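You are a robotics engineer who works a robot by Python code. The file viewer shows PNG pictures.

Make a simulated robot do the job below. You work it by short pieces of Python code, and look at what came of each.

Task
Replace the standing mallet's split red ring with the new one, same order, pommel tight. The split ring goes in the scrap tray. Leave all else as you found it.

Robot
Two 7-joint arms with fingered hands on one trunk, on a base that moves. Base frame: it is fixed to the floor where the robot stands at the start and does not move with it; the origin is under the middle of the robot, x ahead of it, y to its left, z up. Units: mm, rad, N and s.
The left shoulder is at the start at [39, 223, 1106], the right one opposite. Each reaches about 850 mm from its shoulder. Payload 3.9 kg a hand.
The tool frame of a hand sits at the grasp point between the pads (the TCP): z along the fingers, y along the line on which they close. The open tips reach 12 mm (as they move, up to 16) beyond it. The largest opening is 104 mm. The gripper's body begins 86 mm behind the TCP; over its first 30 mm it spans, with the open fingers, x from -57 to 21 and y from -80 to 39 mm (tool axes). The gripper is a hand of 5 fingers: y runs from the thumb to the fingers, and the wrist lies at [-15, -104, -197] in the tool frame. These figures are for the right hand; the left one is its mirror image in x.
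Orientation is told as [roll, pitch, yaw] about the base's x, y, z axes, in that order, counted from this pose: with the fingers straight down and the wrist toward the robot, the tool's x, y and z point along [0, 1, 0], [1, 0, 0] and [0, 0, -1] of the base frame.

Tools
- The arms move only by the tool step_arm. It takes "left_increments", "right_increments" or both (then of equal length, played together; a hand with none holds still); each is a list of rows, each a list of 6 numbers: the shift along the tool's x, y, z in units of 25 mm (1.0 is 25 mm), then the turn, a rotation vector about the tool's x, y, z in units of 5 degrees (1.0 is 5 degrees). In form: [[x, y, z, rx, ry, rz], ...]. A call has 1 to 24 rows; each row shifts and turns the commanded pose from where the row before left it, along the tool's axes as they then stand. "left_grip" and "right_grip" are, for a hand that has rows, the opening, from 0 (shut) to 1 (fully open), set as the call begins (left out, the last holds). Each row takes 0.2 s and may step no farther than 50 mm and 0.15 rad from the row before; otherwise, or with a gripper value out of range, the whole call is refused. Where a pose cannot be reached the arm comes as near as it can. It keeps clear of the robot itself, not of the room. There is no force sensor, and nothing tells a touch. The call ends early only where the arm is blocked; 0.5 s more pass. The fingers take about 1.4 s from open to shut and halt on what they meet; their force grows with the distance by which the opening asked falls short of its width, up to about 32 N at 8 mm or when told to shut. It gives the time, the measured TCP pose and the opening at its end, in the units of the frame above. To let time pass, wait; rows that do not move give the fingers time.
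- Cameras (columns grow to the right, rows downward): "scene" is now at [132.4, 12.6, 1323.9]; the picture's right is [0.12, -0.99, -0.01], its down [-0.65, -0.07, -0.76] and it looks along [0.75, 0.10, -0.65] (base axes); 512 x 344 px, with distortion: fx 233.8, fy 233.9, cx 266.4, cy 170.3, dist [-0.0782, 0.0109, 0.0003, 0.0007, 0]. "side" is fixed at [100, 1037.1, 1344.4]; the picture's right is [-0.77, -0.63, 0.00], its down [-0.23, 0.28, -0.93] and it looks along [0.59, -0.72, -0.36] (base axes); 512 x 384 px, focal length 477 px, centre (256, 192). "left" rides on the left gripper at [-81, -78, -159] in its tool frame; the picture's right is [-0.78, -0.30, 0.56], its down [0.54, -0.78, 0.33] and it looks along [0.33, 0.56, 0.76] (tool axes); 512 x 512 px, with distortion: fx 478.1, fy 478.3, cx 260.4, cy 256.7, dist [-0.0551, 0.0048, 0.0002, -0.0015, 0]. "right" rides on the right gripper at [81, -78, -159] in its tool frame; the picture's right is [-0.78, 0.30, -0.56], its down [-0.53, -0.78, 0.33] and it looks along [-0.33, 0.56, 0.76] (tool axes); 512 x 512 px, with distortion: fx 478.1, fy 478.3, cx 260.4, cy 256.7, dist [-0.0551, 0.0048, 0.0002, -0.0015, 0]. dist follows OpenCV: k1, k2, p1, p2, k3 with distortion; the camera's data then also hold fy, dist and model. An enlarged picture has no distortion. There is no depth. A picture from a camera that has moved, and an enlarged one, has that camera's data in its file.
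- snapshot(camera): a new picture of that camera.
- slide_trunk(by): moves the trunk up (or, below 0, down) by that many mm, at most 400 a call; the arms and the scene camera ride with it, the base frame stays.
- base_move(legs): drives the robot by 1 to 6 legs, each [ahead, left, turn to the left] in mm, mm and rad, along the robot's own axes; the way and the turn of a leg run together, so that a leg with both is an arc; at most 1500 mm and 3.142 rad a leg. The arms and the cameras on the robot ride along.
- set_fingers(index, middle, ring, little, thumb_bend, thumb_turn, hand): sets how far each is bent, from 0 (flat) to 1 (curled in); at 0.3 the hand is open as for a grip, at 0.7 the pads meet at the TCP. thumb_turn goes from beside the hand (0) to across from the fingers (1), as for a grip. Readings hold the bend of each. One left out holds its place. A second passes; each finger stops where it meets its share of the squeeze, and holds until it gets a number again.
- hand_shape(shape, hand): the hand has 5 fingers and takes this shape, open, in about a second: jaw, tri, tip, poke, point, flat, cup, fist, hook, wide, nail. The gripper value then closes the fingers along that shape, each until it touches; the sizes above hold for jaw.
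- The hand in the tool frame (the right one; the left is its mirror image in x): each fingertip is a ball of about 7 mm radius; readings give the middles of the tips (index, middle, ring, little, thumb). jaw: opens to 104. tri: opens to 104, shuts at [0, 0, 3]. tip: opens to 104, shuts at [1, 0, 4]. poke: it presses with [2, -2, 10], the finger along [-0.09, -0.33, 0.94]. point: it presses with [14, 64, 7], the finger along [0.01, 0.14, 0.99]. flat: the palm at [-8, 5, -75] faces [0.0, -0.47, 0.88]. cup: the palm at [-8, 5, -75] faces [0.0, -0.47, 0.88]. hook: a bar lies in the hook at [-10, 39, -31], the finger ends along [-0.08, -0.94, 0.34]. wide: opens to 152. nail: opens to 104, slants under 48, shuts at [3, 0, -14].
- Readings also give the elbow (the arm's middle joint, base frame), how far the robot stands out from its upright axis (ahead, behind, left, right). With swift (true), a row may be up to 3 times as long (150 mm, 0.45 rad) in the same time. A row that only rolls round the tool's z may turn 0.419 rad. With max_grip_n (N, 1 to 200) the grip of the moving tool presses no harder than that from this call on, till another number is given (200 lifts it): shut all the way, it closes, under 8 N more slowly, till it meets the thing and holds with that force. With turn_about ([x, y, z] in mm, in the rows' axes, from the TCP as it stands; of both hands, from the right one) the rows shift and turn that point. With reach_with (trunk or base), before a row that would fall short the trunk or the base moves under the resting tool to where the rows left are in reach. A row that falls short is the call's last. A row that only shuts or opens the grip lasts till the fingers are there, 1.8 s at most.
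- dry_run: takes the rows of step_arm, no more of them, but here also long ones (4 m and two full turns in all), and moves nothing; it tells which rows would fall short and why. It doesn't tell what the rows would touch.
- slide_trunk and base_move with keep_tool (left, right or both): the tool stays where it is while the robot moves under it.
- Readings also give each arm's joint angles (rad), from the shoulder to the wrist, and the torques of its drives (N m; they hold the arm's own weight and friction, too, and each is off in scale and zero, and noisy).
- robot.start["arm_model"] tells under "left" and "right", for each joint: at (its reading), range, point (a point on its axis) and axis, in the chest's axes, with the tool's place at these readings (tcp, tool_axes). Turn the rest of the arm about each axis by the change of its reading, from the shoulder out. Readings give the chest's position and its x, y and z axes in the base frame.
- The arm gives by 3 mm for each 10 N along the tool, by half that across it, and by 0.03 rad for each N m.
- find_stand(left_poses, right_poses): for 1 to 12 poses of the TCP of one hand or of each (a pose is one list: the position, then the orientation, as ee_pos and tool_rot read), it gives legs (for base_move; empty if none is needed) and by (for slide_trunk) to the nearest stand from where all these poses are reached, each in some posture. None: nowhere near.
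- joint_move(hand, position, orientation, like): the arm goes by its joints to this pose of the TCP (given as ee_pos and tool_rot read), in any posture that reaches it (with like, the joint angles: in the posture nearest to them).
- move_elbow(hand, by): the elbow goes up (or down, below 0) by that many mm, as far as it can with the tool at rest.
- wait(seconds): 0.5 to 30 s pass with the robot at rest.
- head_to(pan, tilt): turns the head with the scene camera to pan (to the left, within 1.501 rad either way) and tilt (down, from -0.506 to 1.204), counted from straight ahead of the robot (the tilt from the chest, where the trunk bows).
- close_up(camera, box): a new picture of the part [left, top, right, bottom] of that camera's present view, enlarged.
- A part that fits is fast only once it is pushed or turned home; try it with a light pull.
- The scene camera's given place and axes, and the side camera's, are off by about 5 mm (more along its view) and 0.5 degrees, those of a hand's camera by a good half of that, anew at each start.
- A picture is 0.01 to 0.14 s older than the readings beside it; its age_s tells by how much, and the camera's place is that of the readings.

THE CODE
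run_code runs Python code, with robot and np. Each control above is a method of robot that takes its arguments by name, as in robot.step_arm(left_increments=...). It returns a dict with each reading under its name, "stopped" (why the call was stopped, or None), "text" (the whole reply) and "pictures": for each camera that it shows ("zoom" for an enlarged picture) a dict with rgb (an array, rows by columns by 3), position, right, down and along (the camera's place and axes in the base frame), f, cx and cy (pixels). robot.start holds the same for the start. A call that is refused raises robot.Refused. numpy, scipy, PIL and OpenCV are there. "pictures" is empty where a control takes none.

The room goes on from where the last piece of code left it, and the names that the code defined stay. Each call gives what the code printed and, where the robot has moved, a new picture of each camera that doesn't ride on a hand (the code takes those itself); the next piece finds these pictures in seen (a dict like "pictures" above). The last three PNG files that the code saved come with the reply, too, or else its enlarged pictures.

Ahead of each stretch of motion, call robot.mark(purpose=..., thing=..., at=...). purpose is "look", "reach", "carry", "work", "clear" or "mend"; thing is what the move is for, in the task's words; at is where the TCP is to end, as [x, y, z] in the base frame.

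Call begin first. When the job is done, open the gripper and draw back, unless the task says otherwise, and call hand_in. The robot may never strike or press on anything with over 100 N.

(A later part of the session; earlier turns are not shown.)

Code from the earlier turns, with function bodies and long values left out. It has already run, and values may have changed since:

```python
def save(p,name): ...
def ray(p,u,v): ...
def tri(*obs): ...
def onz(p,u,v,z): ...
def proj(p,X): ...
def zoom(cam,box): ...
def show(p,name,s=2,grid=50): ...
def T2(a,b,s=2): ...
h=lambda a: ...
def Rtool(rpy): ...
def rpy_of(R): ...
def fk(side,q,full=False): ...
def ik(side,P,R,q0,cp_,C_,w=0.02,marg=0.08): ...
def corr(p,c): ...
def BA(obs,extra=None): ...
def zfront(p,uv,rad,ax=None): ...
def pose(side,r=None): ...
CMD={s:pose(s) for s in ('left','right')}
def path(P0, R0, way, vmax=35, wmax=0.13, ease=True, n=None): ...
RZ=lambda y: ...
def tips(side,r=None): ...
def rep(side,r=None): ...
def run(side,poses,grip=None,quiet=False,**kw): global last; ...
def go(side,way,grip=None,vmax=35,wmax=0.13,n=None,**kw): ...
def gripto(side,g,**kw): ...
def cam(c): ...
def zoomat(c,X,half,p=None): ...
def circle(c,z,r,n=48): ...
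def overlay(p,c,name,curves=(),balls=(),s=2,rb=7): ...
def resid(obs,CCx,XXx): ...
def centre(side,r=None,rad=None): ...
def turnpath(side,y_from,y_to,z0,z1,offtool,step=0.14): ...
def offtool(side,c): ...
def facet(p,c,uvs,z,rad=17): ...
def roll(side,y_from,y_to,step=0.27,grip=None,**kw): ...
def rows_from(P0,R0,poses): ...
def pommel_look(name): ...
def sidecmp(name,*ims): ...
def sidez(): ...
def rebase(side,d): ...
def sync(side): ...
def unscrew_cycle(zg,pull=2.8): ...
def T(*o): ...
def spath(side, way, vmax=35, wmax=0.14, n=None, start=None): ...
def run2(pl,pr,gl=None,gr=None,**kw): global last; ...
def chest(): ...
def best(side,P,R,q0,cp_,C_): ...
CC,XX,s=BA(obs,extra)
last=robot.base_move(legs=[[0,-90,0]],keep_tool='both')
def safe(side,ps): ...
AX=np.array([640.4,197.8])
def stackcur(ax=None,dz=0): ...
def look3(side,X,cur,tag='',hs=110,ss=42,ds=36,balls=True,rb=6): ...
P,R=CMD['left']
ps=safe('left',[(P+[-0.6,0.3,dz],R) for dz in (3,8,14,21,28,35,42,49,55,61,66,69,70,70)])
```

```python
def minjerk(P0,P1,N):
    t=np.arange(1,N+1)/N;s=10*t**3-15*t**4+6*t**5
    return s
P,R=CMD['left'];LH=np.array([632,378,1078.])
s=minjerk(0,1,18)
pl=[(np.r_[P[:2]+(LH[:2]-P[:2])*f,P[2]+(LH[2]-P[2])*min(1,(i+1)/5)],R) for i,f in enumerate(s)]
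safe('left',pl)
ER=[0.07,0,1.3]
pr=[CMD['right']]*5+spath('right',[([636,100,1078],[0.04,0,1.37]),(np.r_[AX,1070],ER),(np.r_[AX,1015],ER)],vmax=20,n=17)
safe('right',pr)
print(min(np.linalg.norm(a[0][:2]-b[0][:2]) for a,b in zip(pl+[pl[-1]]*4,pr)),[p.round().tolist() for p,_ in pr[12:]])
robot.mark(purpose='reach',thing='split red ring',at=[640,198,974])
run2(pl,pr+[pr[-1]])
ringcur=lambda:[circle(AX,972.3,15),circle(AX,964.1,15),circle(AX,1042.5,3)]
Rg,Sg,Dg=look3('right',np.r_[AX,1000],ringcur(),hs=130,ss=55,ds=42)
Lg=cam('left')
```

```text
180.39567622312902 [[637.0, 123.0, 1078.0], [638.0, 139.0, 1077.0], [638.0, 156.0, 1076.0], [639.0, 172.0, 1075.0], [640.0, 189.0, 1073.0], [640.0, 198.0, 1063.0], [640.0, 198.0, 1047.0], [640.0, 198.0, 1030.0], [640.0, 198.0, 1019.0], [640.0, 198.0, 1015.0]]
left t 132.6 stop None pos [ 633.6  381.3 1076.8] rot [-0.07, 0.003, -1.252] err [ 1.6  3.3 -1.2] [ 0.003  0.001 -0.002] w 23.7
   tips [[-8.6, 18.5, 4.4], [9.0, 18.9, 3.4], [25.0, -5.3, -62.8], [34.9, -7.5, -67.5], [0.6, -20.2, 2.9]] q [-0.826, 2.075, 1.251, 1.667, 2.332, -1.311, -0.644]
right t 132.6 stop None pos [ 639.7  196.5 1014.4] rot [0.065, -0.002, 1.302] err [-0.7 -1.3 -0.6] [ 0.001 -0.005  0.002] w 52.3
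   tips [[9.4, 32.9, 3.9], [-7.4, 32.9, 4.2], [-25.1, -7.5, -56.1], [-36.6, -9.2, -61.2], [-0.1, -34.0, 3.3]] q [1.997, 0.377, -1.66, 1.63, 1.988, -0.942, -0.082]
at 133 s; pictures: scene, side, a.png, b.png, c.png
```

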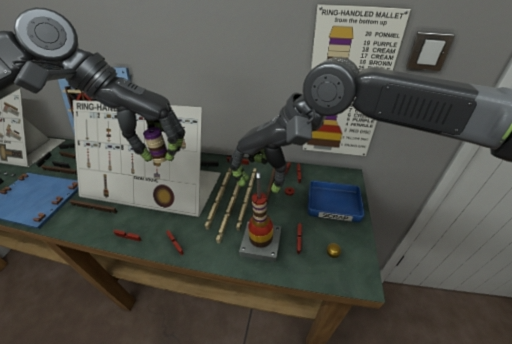

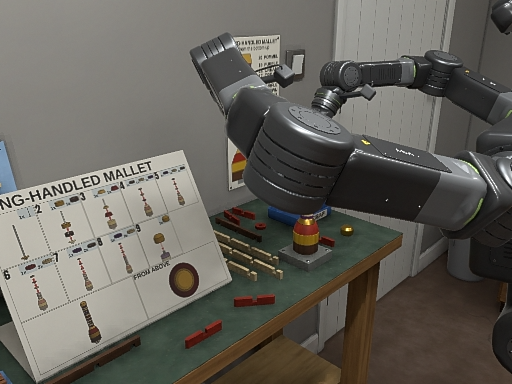

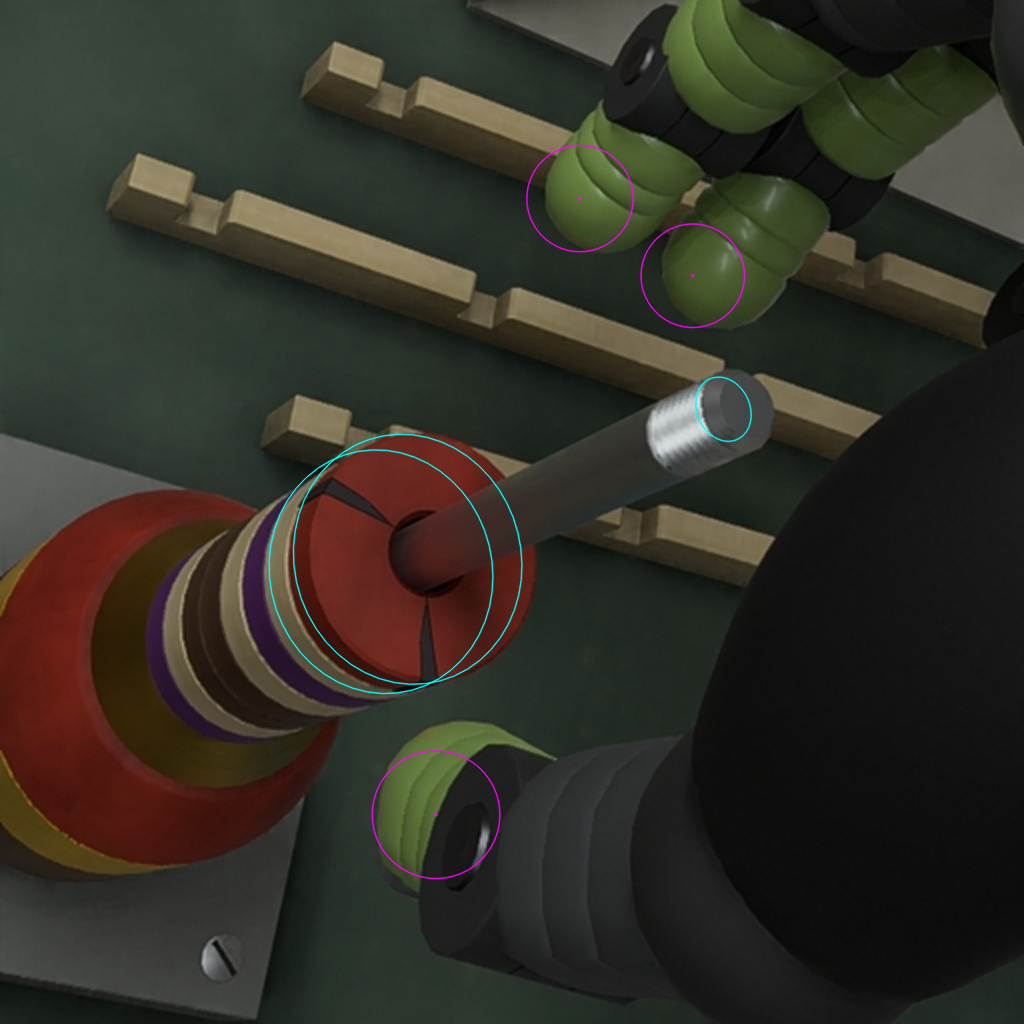

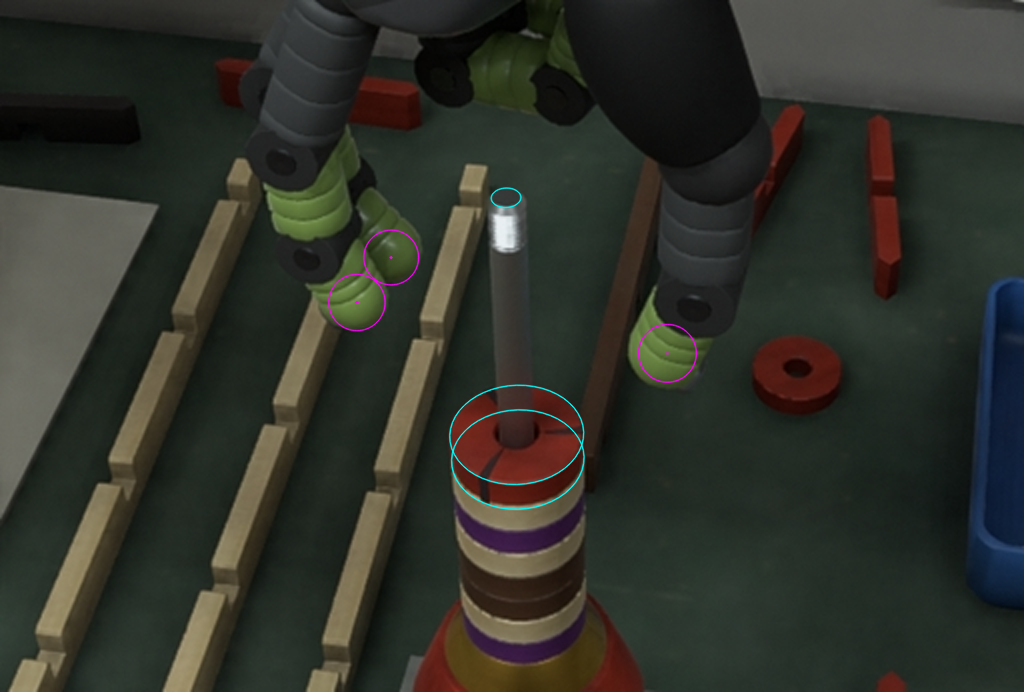

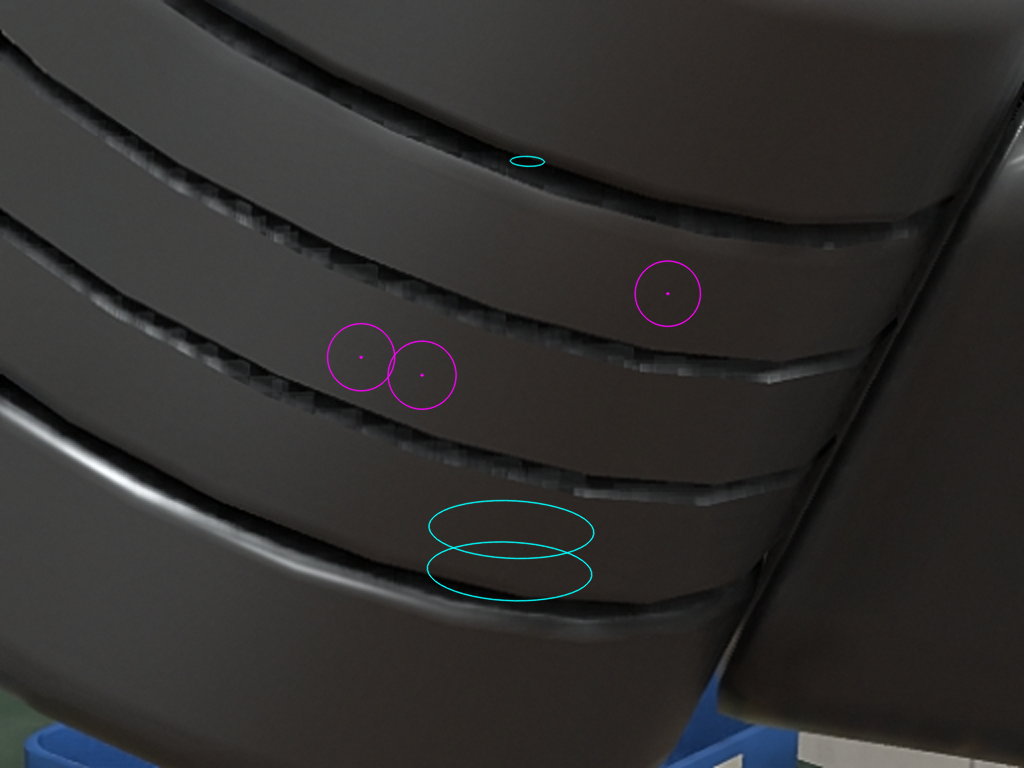

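```python
rebase('right',[-0.7,-1.3,-0.6])
G=np.array([640.6,198.8,973.9])
ps=safe('right',spath('right',[([G[0],G[1],1005],ER),(G,ER)],vmax=10))
run('right',ps+[ps[-1]],grip=0.37)
def look2(side,X,cur,hs=110,ss=42,balls=True,rb=6,other=None,os_=80):
    b=tips(side)[[0,1,4]] if balls else []
    H=zoomat(side,X,hs);overlay(H,side,'a.png',cur,b,rb=rb)
    S=zoomat('scene',X,ss);overlay(S,'scene','b.png',cur,b,rb=rb)
    O=None
    if other: O=zoomat(other,X,os_);overlay(O,other,'c.png',cur,b,rb=rb)
    return H,S,O
Rh,Sh,_=look2('right',np.r_[AX,990],ringcur(),hs=130,ss=50)
Lg=cam('left');overlay(Lg,'left','c.png',ringcur(),tips('right')[[0,1,4]],rb=6)
```

```text
right t 134.4 stop None pos [640.7 198.6 975.8] rot [0.068, -0.002, 1.302] err [ 0.1 -0.2  1.9] [ 0.001 -0.002  0.002] w 38.8
   tips [[8.8, 25.7, 3.8], [-8.8, 25.2, 4.1], [-25.3, -7.3, -55.8], [-37.2, -8.0, -61.8], [-0.7, -27.0, 2.7]] q [1.943, 0.374, -1.714, 1.653, 1.93, -0.866, -0.079]
at 134 s; pictures: scene, side, a.png, b.png, c.png
```

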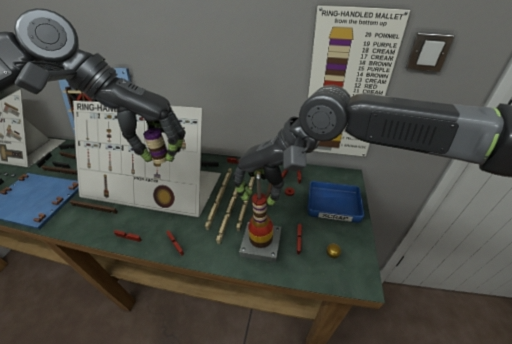

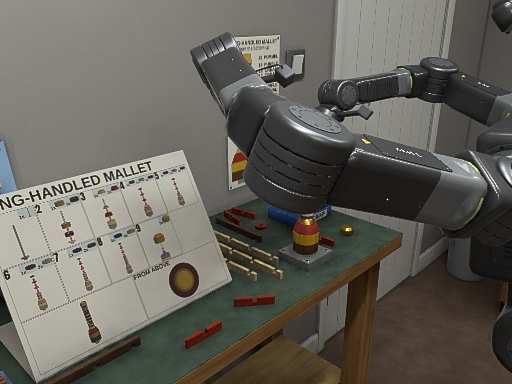

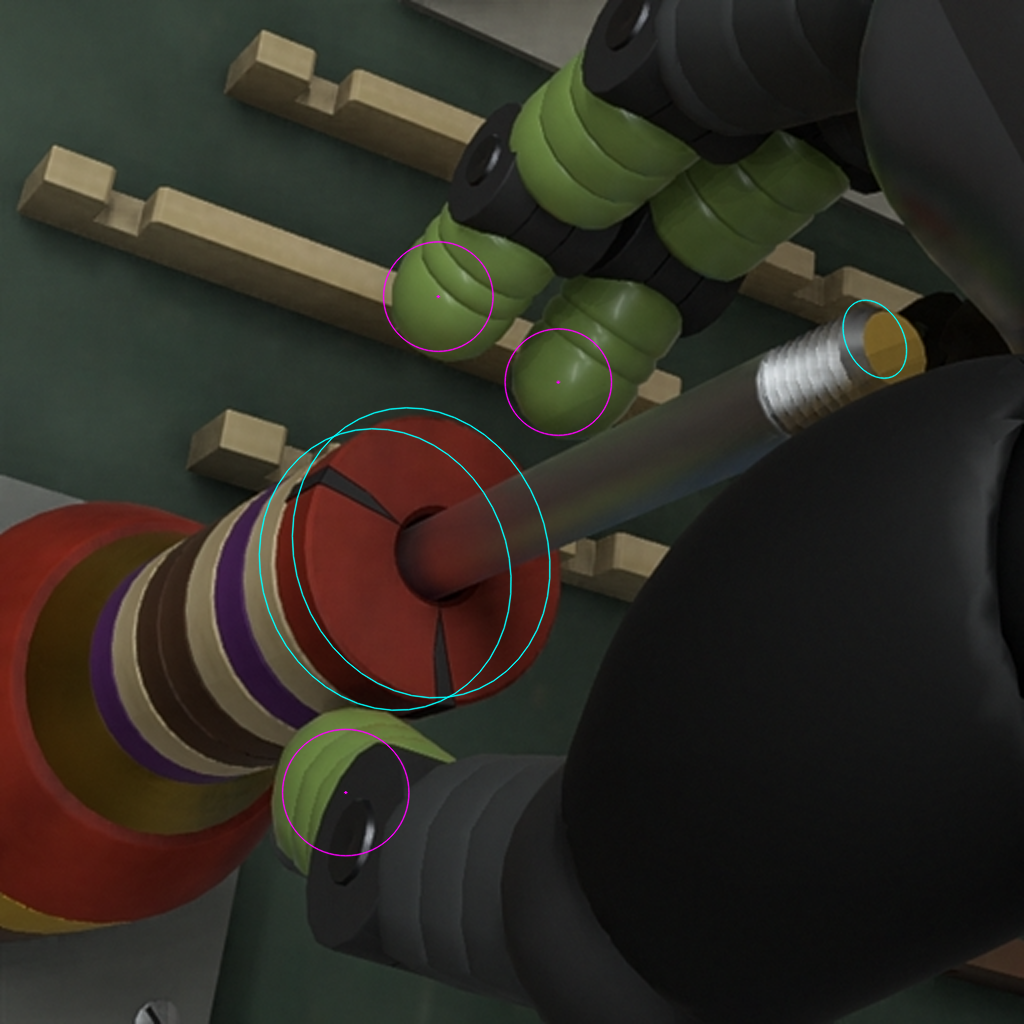

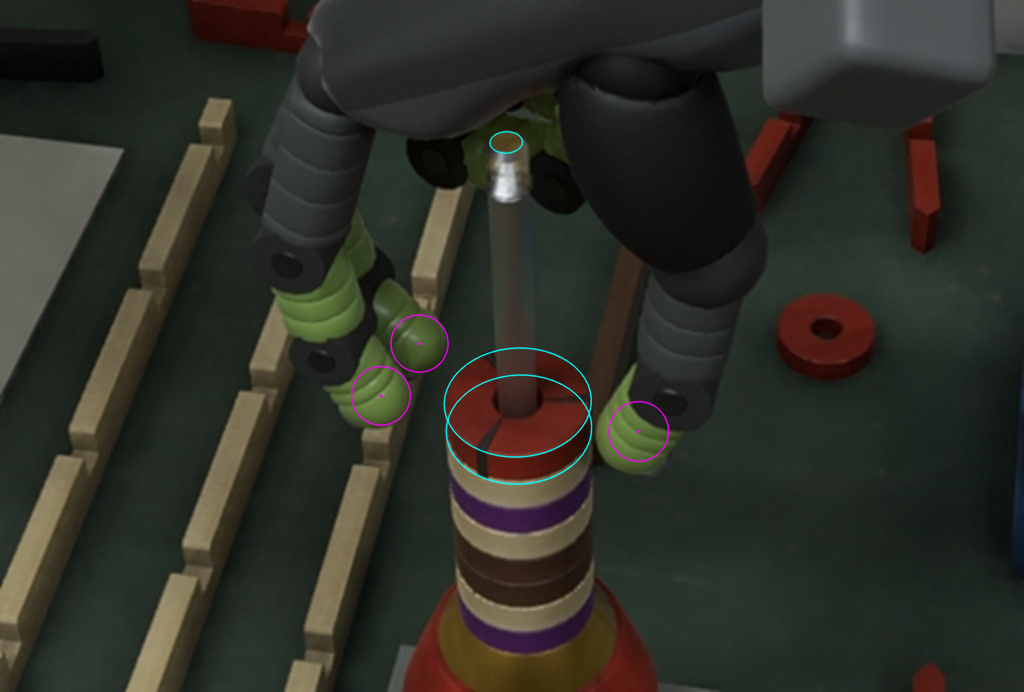

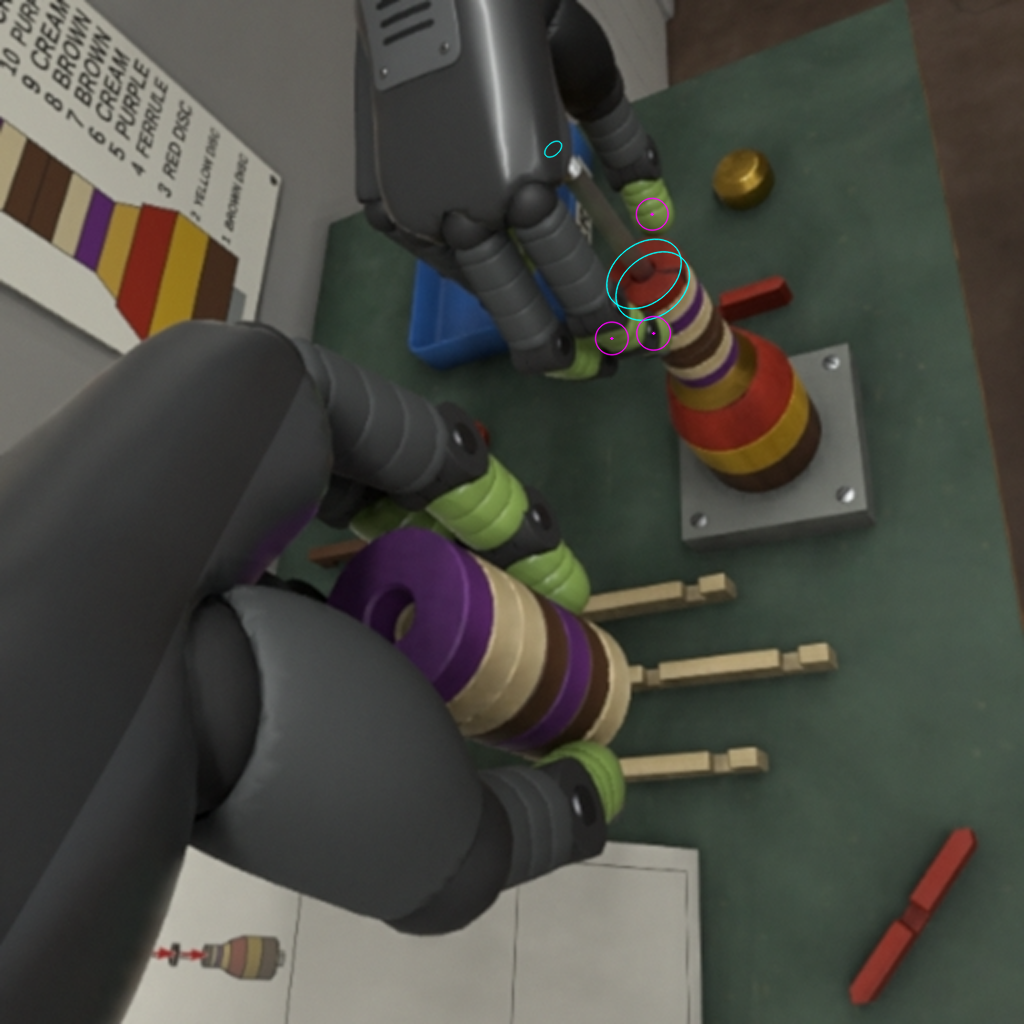

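```python
P,R=CMD['right'];run('right',[(P+[0.5,-1.0,-1.9],R)],quiet=True)
gripto('right',0,max_grip_n=6);print(centre('right'),last['left_grip_width'])
robot.mark(purpose='carry',thing='split red ring (to the scrap tray)',at=[785,5,820])
P,R=CMD['right'];run('right',[(P+[0,0,dz],R) for dz in (1.5,4,8,12,14)]);print(centre('right'))
Rh,Sh,_=look2('right',np.r_[AX,990],[],hs=130,ss=50,balls=False)
```

```text
right t 136.6 stop None pos [642.1 197.5 973.2] rot [0.068, -0.002, 1.302] err [ 1.  -0.3  1.2] [ 0.001 -0.002  0.002] w 23.8
   tips [[7.8, 18.3, 3.7], [-8.9, 17.9, 4.3], [-24.7, -7.0, -60.5], [-36.5, -8.1, -65.9], [0.0, -21.0, 2.8]] q [1.939, 0.377, -1.714, 1.655, 1.929, -0.864, -0.08]
(array([641.79, 197.01]), np.float64(20.44), array([970.1, 968.3, 970.4])) 24.3
right t 138.1 stop None pos [643.5 198.4 986.3] rot [0.067, -0.001, 1.302] err [2.4 0.6 0.3] [ 0.    -0.003  0.002] w 23.2
   tips [[7.8, 18.3, 3.7], [-8.9, 17.9, 4.3], [-25.1, -4.8, -65.0], [-36.6, -6.2, -69.8], [0.0, -21.0, 2.8]] q [1.955, 0.374, -1.691, 1.639, 1.948, -0.894, -0.086]
(array([643.19, 197.9 ]), np.float64(20.44), array([983.1, 981.4, 983.5]))
at 138 s; pictures: scene, side, a.png, b.png
```

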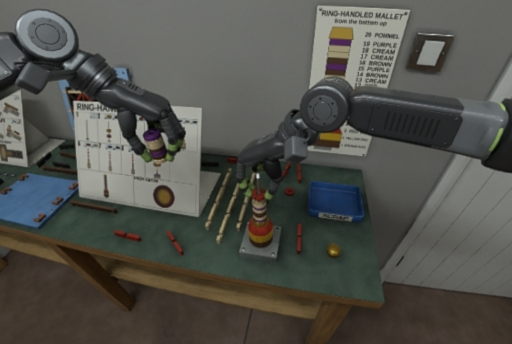

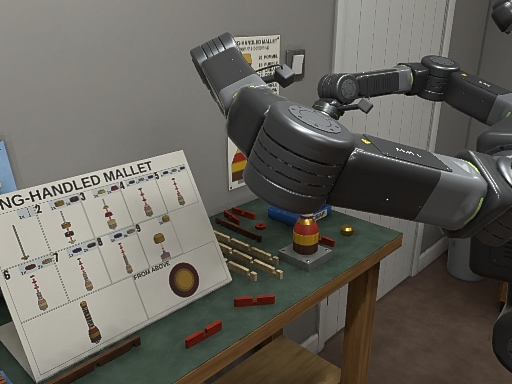

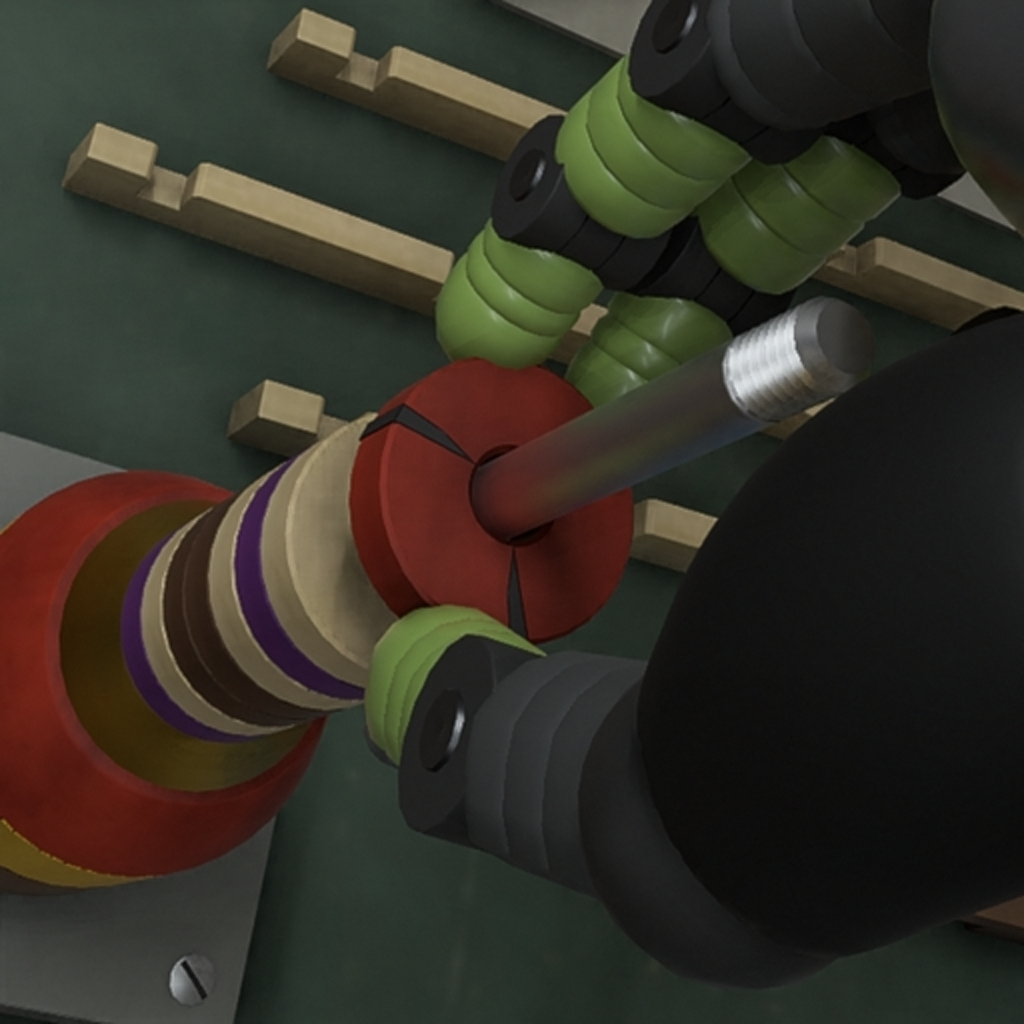

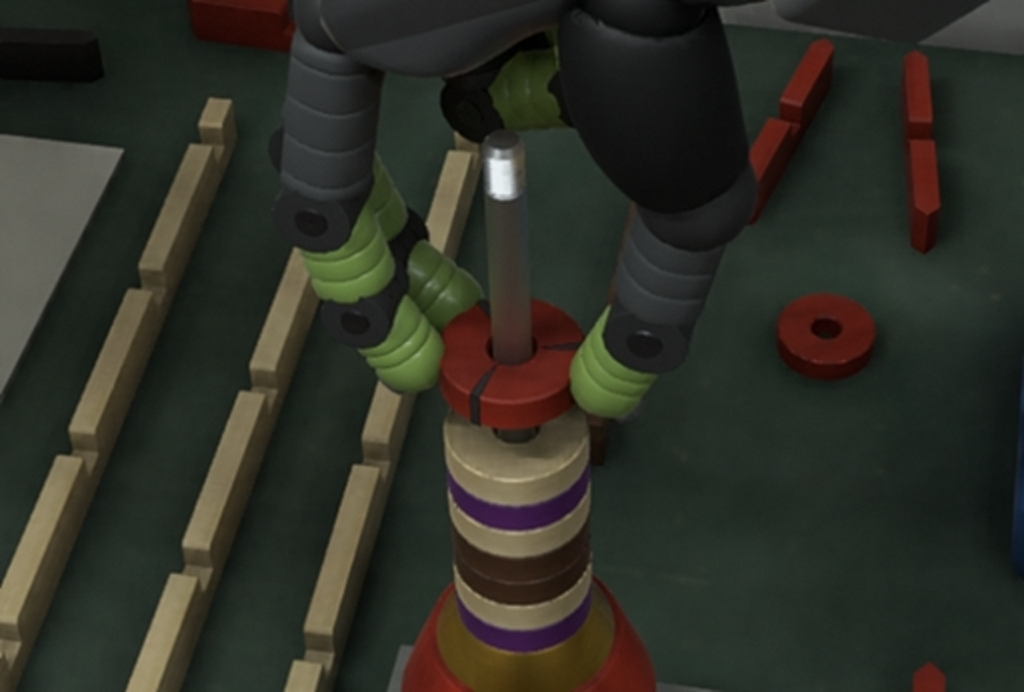

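```python
print([onz(corr(Lg,CC['left']),*h(p),831) for p in [(412,350)]])
Sx=cam('scene');print('tray',[onz(corr(Sx,CC['scene']),*p,831) for p in [(308,183),(360,187),(365,211),(306,207)]])
P,R=CMD['right'];ps=[(P+[-2.0,-0.4,dz],R) for dz in (3,9,17,26,35,44,53,62,71,79)]
TR=np.array([787.,3.])
ps+=spath('right',[([660,170,1076],[0.06,0,1.28]),([745,60,1000],[0.03,0,1.15]),(np.r_[TR,890],[0,0,1.1]),(np.r_[TR,822],[0,0,1.1])],vmax=32,start=ps[-1])
print(len(ps));safe('right',ps)
run('right',ps+[ps[-1]])
Rh,Sh,_=look2('right',np.r_[TR,815],[],hs=230,ss=60,balls=False)
Dh=zoomat('side',np.r_[TR,815],42);show(Dh,'c.png')
```

```text
[array([851.9,  67.7, 831. ])]
tray [array([845.7,  77.5, 831. ]), array([842.8, -80.7, 831. ]), array([748.3, -76.7, 831. ]), array([748.1,  85.4, 831. ])]
25
right t 144.7 stop None pos [787.9   2.1 821. ] rot [0.002, -0.001, 1.101] err [ 0.9 -0.9 -1. ] [0.002 0.001 0.001] w 23.6
   tips [[7.8, 18.3, 3.7], [-9.1, 17.8, 3.6], [-25.1, -4.8, -65.0], [-36.6, -6.2, -69.8], [0.0, -21.0, 2.8]] q [1.6, 0.6, -1.724, 1.241, 1.958, -0.81, -0.649]
at 145 s; pictures: scene, side, a.png, b.png, c.png
```

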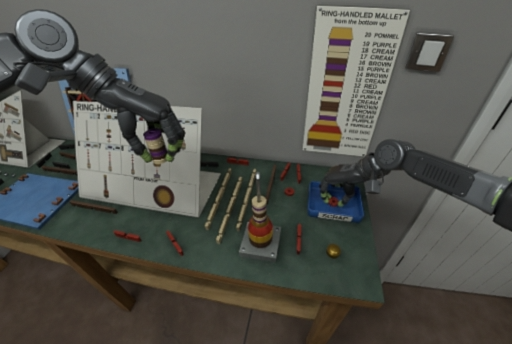

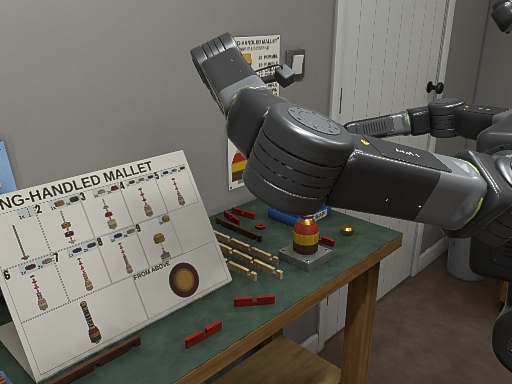

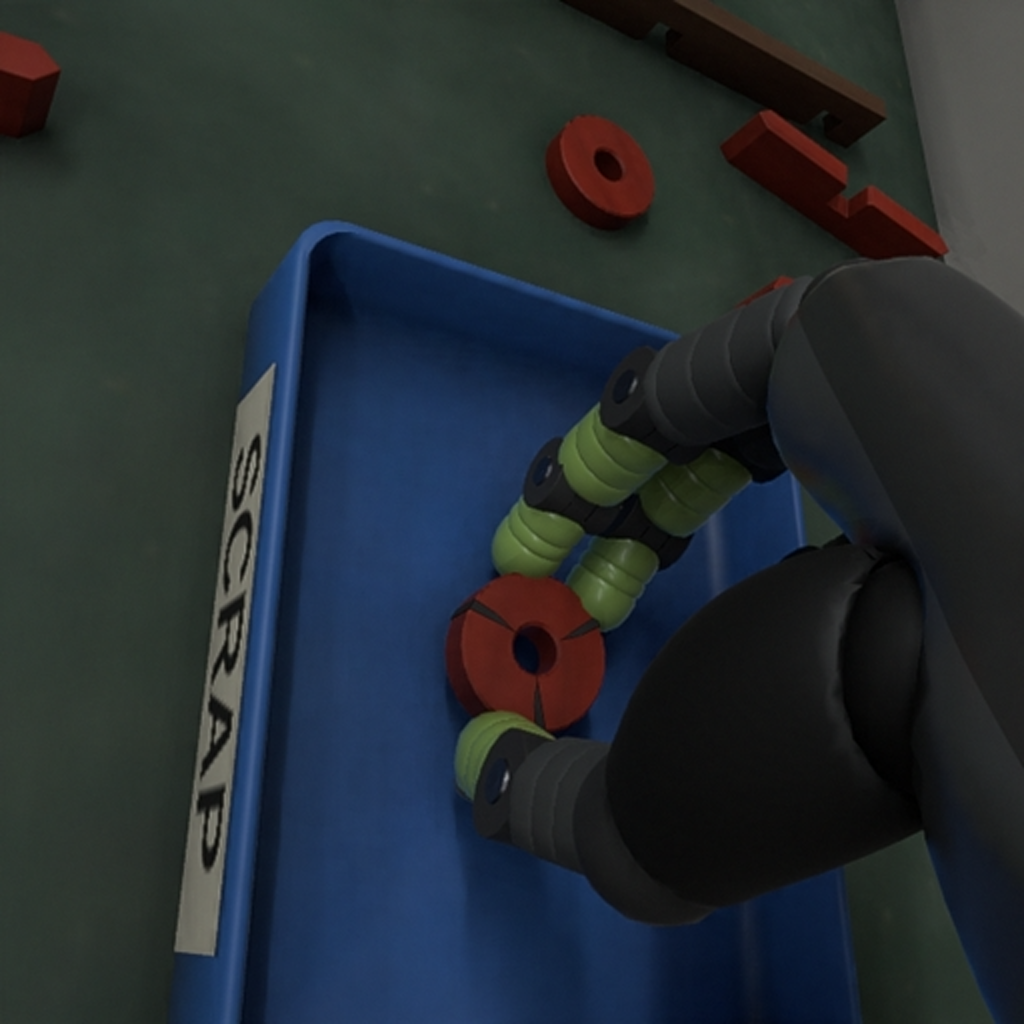

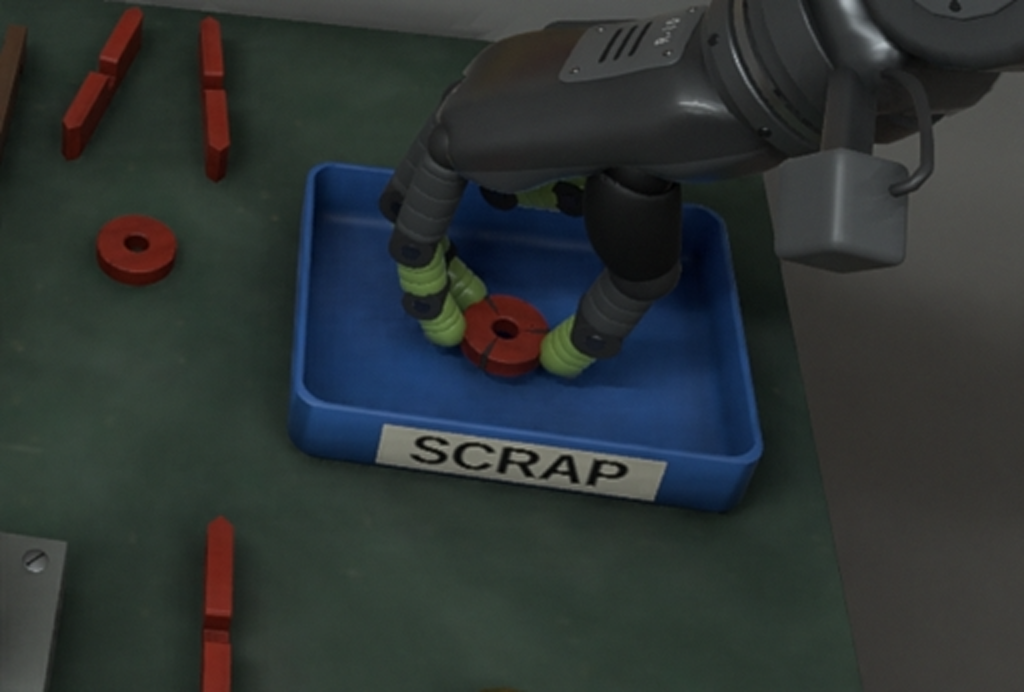

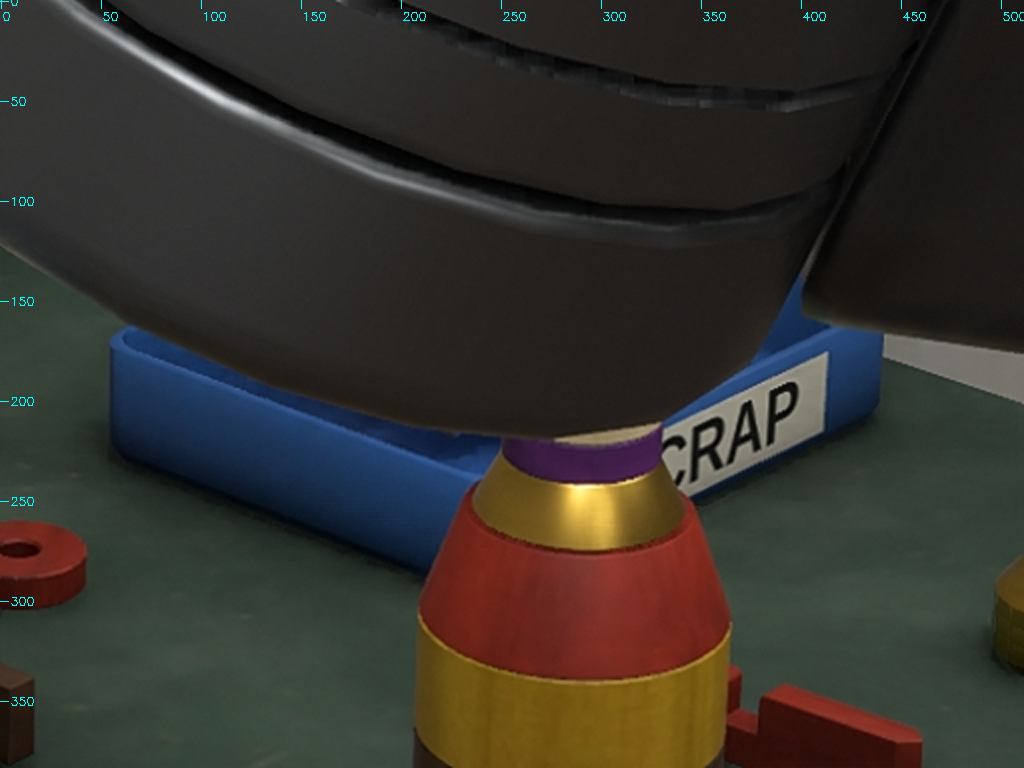

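```python
print('new ring',T(('right',Rh,(607,165)),('scene',Sh,(136,243))))
print('red A end',T(('right',Rh,(722,151)),('scene',Sh,(71,159))),'red B end',onz(corr(Sh,CC['scene']),*h((215,181)),802))
print('tray corner',onz(corr(Sh,CC['scene']),*h((308,172)),831),onz(corr(Sh,CC['scene']),*h((292,390)),831))
print('brown',onz(corr(Rh,CC['right']),*h((845,147)),802),onz(corr(Rh,CC['right']),*h((670,55)),802))
P,R=CMD['right'];run('right',[(P-[0,0,dz],R) for dz in (2.5,4,4)],quiet=True)
robot.mark(purpose='clear',thing='split red ring',at=[787,3,870])
run('right',[CMD['right']]*3,grip=0.42)
NR=np.array([828.0,132.8])
robot.mark(purpose='reach',thing='new red ring',at=[828,133,812])
EN=[0,0,1.2]
ps=safe('right',spath('right',[([788,6,858],[0,0,1.1]),([810,75,876],[0,0,1.16]),(np.r_[NR+[0,0.5],852],EN),(np.r_[NR+[0,1],828],EN)],vmax=22))
run('right',ps+[ps[-1]])
nrc=lambda:[circle(NR,809.5,15),circle(NR,801.5,15),circle(NR,809.5,5)]
Ri,Si,_=look2('right',np.r_[NR,812],nrc(),hs=130,ss=50)
Di=zoomat('side',np.r_[NR,815],42);overlay(Di,'side','c.png',nrc(),tips('right')[[0,1,4]],rb=6)
```

```text
new ring (array([828.7, 132.6, 808.5]), [0.1, 0.1])
red A end (array([880.1, 159.8, 801.3]), [0.1, 0.1]) red B end [871.9 102.7 802. ]
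tray corner [849.6  70.4 831. ] [743.3  79.2 831. ]
brown [939.5 181.8 802. ] [863.8 188.7 802. ]
right t 147.2 stop None pos [788.4   2.9 818.9] rot [0.002, -0.001, 1.103] err [ 1.4 -0.1  0.9] [0.002 0.001 0.003] w 42.4
   tips [[9.3, 28.5, 3.5], [-9.0, 29.1, 3.8], [-25.4, -6.2, -55.7], [-35.9, -7.1, -61.4], [0.2, -30.0, 2.8]] q [1.593, 0.597, -1.724, 1.237, 1.957, -0.808, -0.653]
right t 150.8 stop None pos [828.2 133.2 829.5] rot [0.0, 0.004, 1.203] err [ 0.2 -0.6  1.5] [-0.004  0.001  0.003] w 42.4
   tips [[8.2, 29.2, 4.0], [-9.0, 29.1, 3.8], [-25.4, -6.2, -55.7], [-35.9, -7.1, -61.4], [-0.2, -28.5, 2.9]] q [1.569, 0.175, -1.653, 0.792, 2.0, -0.916, -0.763]
at 151 s; pictures: scene, side, a.png, b.png, c.png
```

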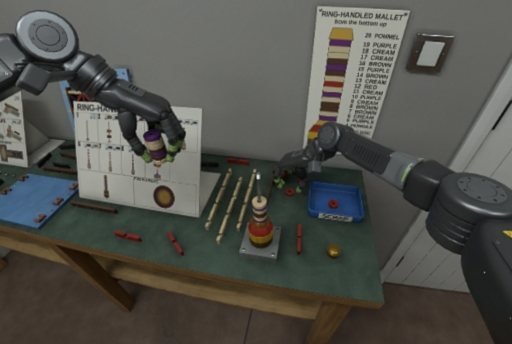

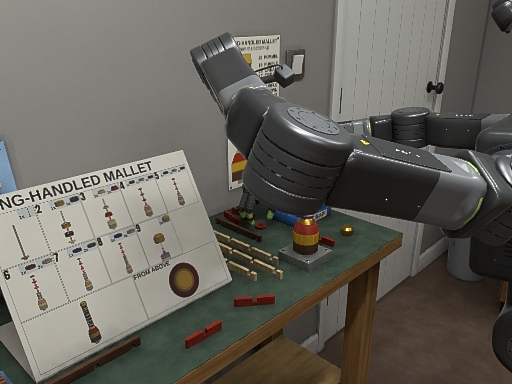

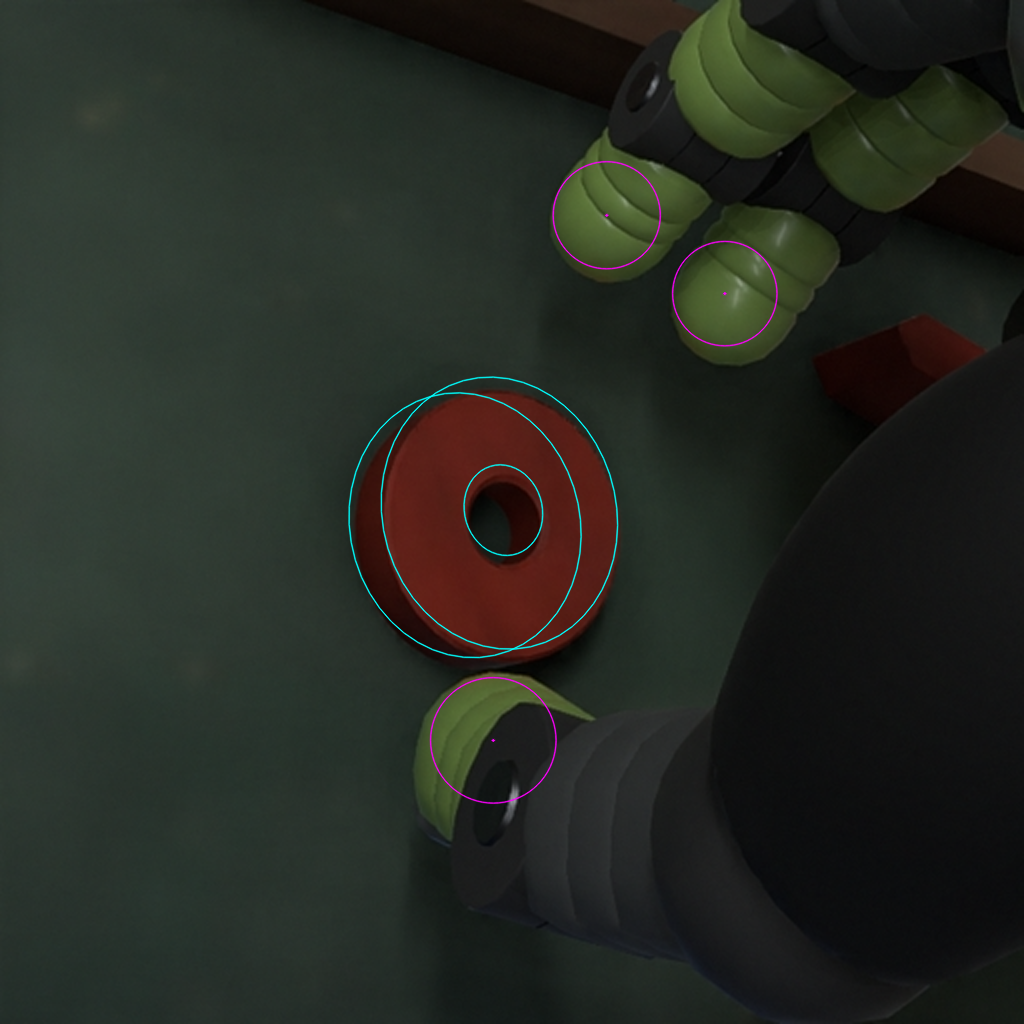

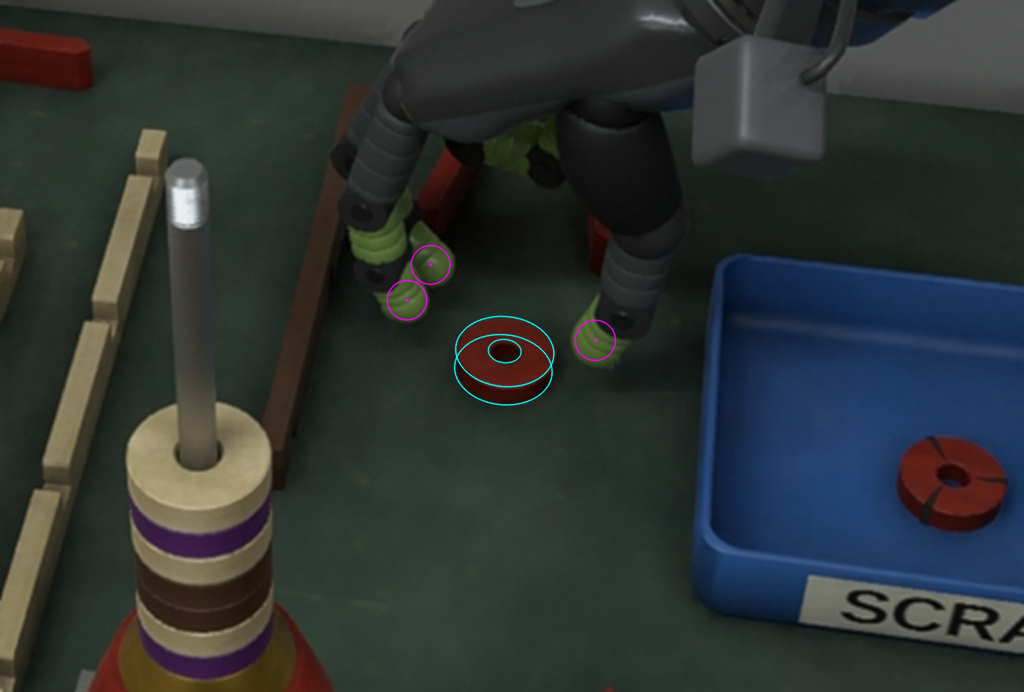

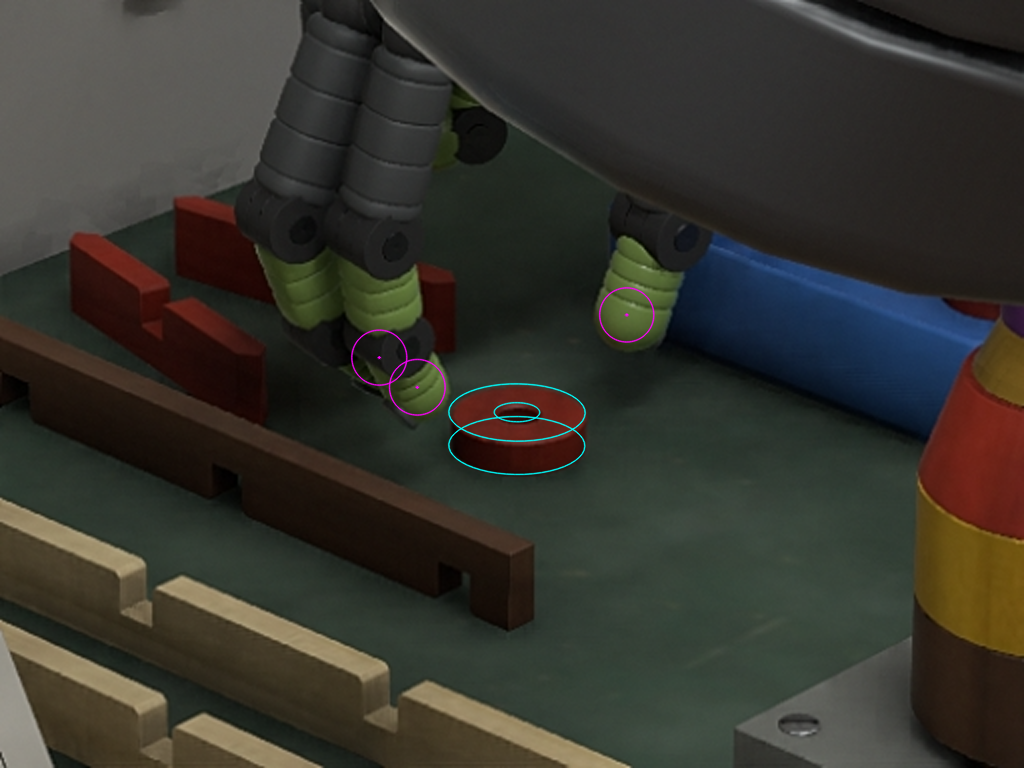

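```python
rebase('right',[0.2,-0.6,1.5])
G=np.array([828.2,133.0,811.0])
run('right',[([G[0],G[1],z]+np.zeros(3),Rtool(EN)) for z in (825,819,814.5,812,811,811)],grip=0.38);print(last['right_joint torques'])
Di=zoomat('side',np.r_[NR,812],36);overlay(Di,'side','c.png',[],tips('right')[[0,1,4]],rb=6)
Ri,Si,_=look2('right',np.r_[NR,812],[],hs=110,ss=42)
```

```text
right t 152.0 stop None pos [830.1 133.9 810.7] rot [0.001, 0.002, 1.202] err [ 1.9  0.9 -0.3] [-0.002  0.002  0.002] w 39.4
   tips [[8.4, 27.3, 4.0], [-8.8, 26.9, 4.1], [-25.7, -6.2, -54.8], [-35.9, -7.1, -61.4], [0.4, -28.7, 2.9]] q [1.536, 0.159, -1.642, 0.757, 1.993, -0.904, -0.792]
[20.39, -1.0, 3.75, -1.71, 0.3, 0.43, 0.0]
at 152 s; pictures: scene, side, c.png, a.png, b.png
```

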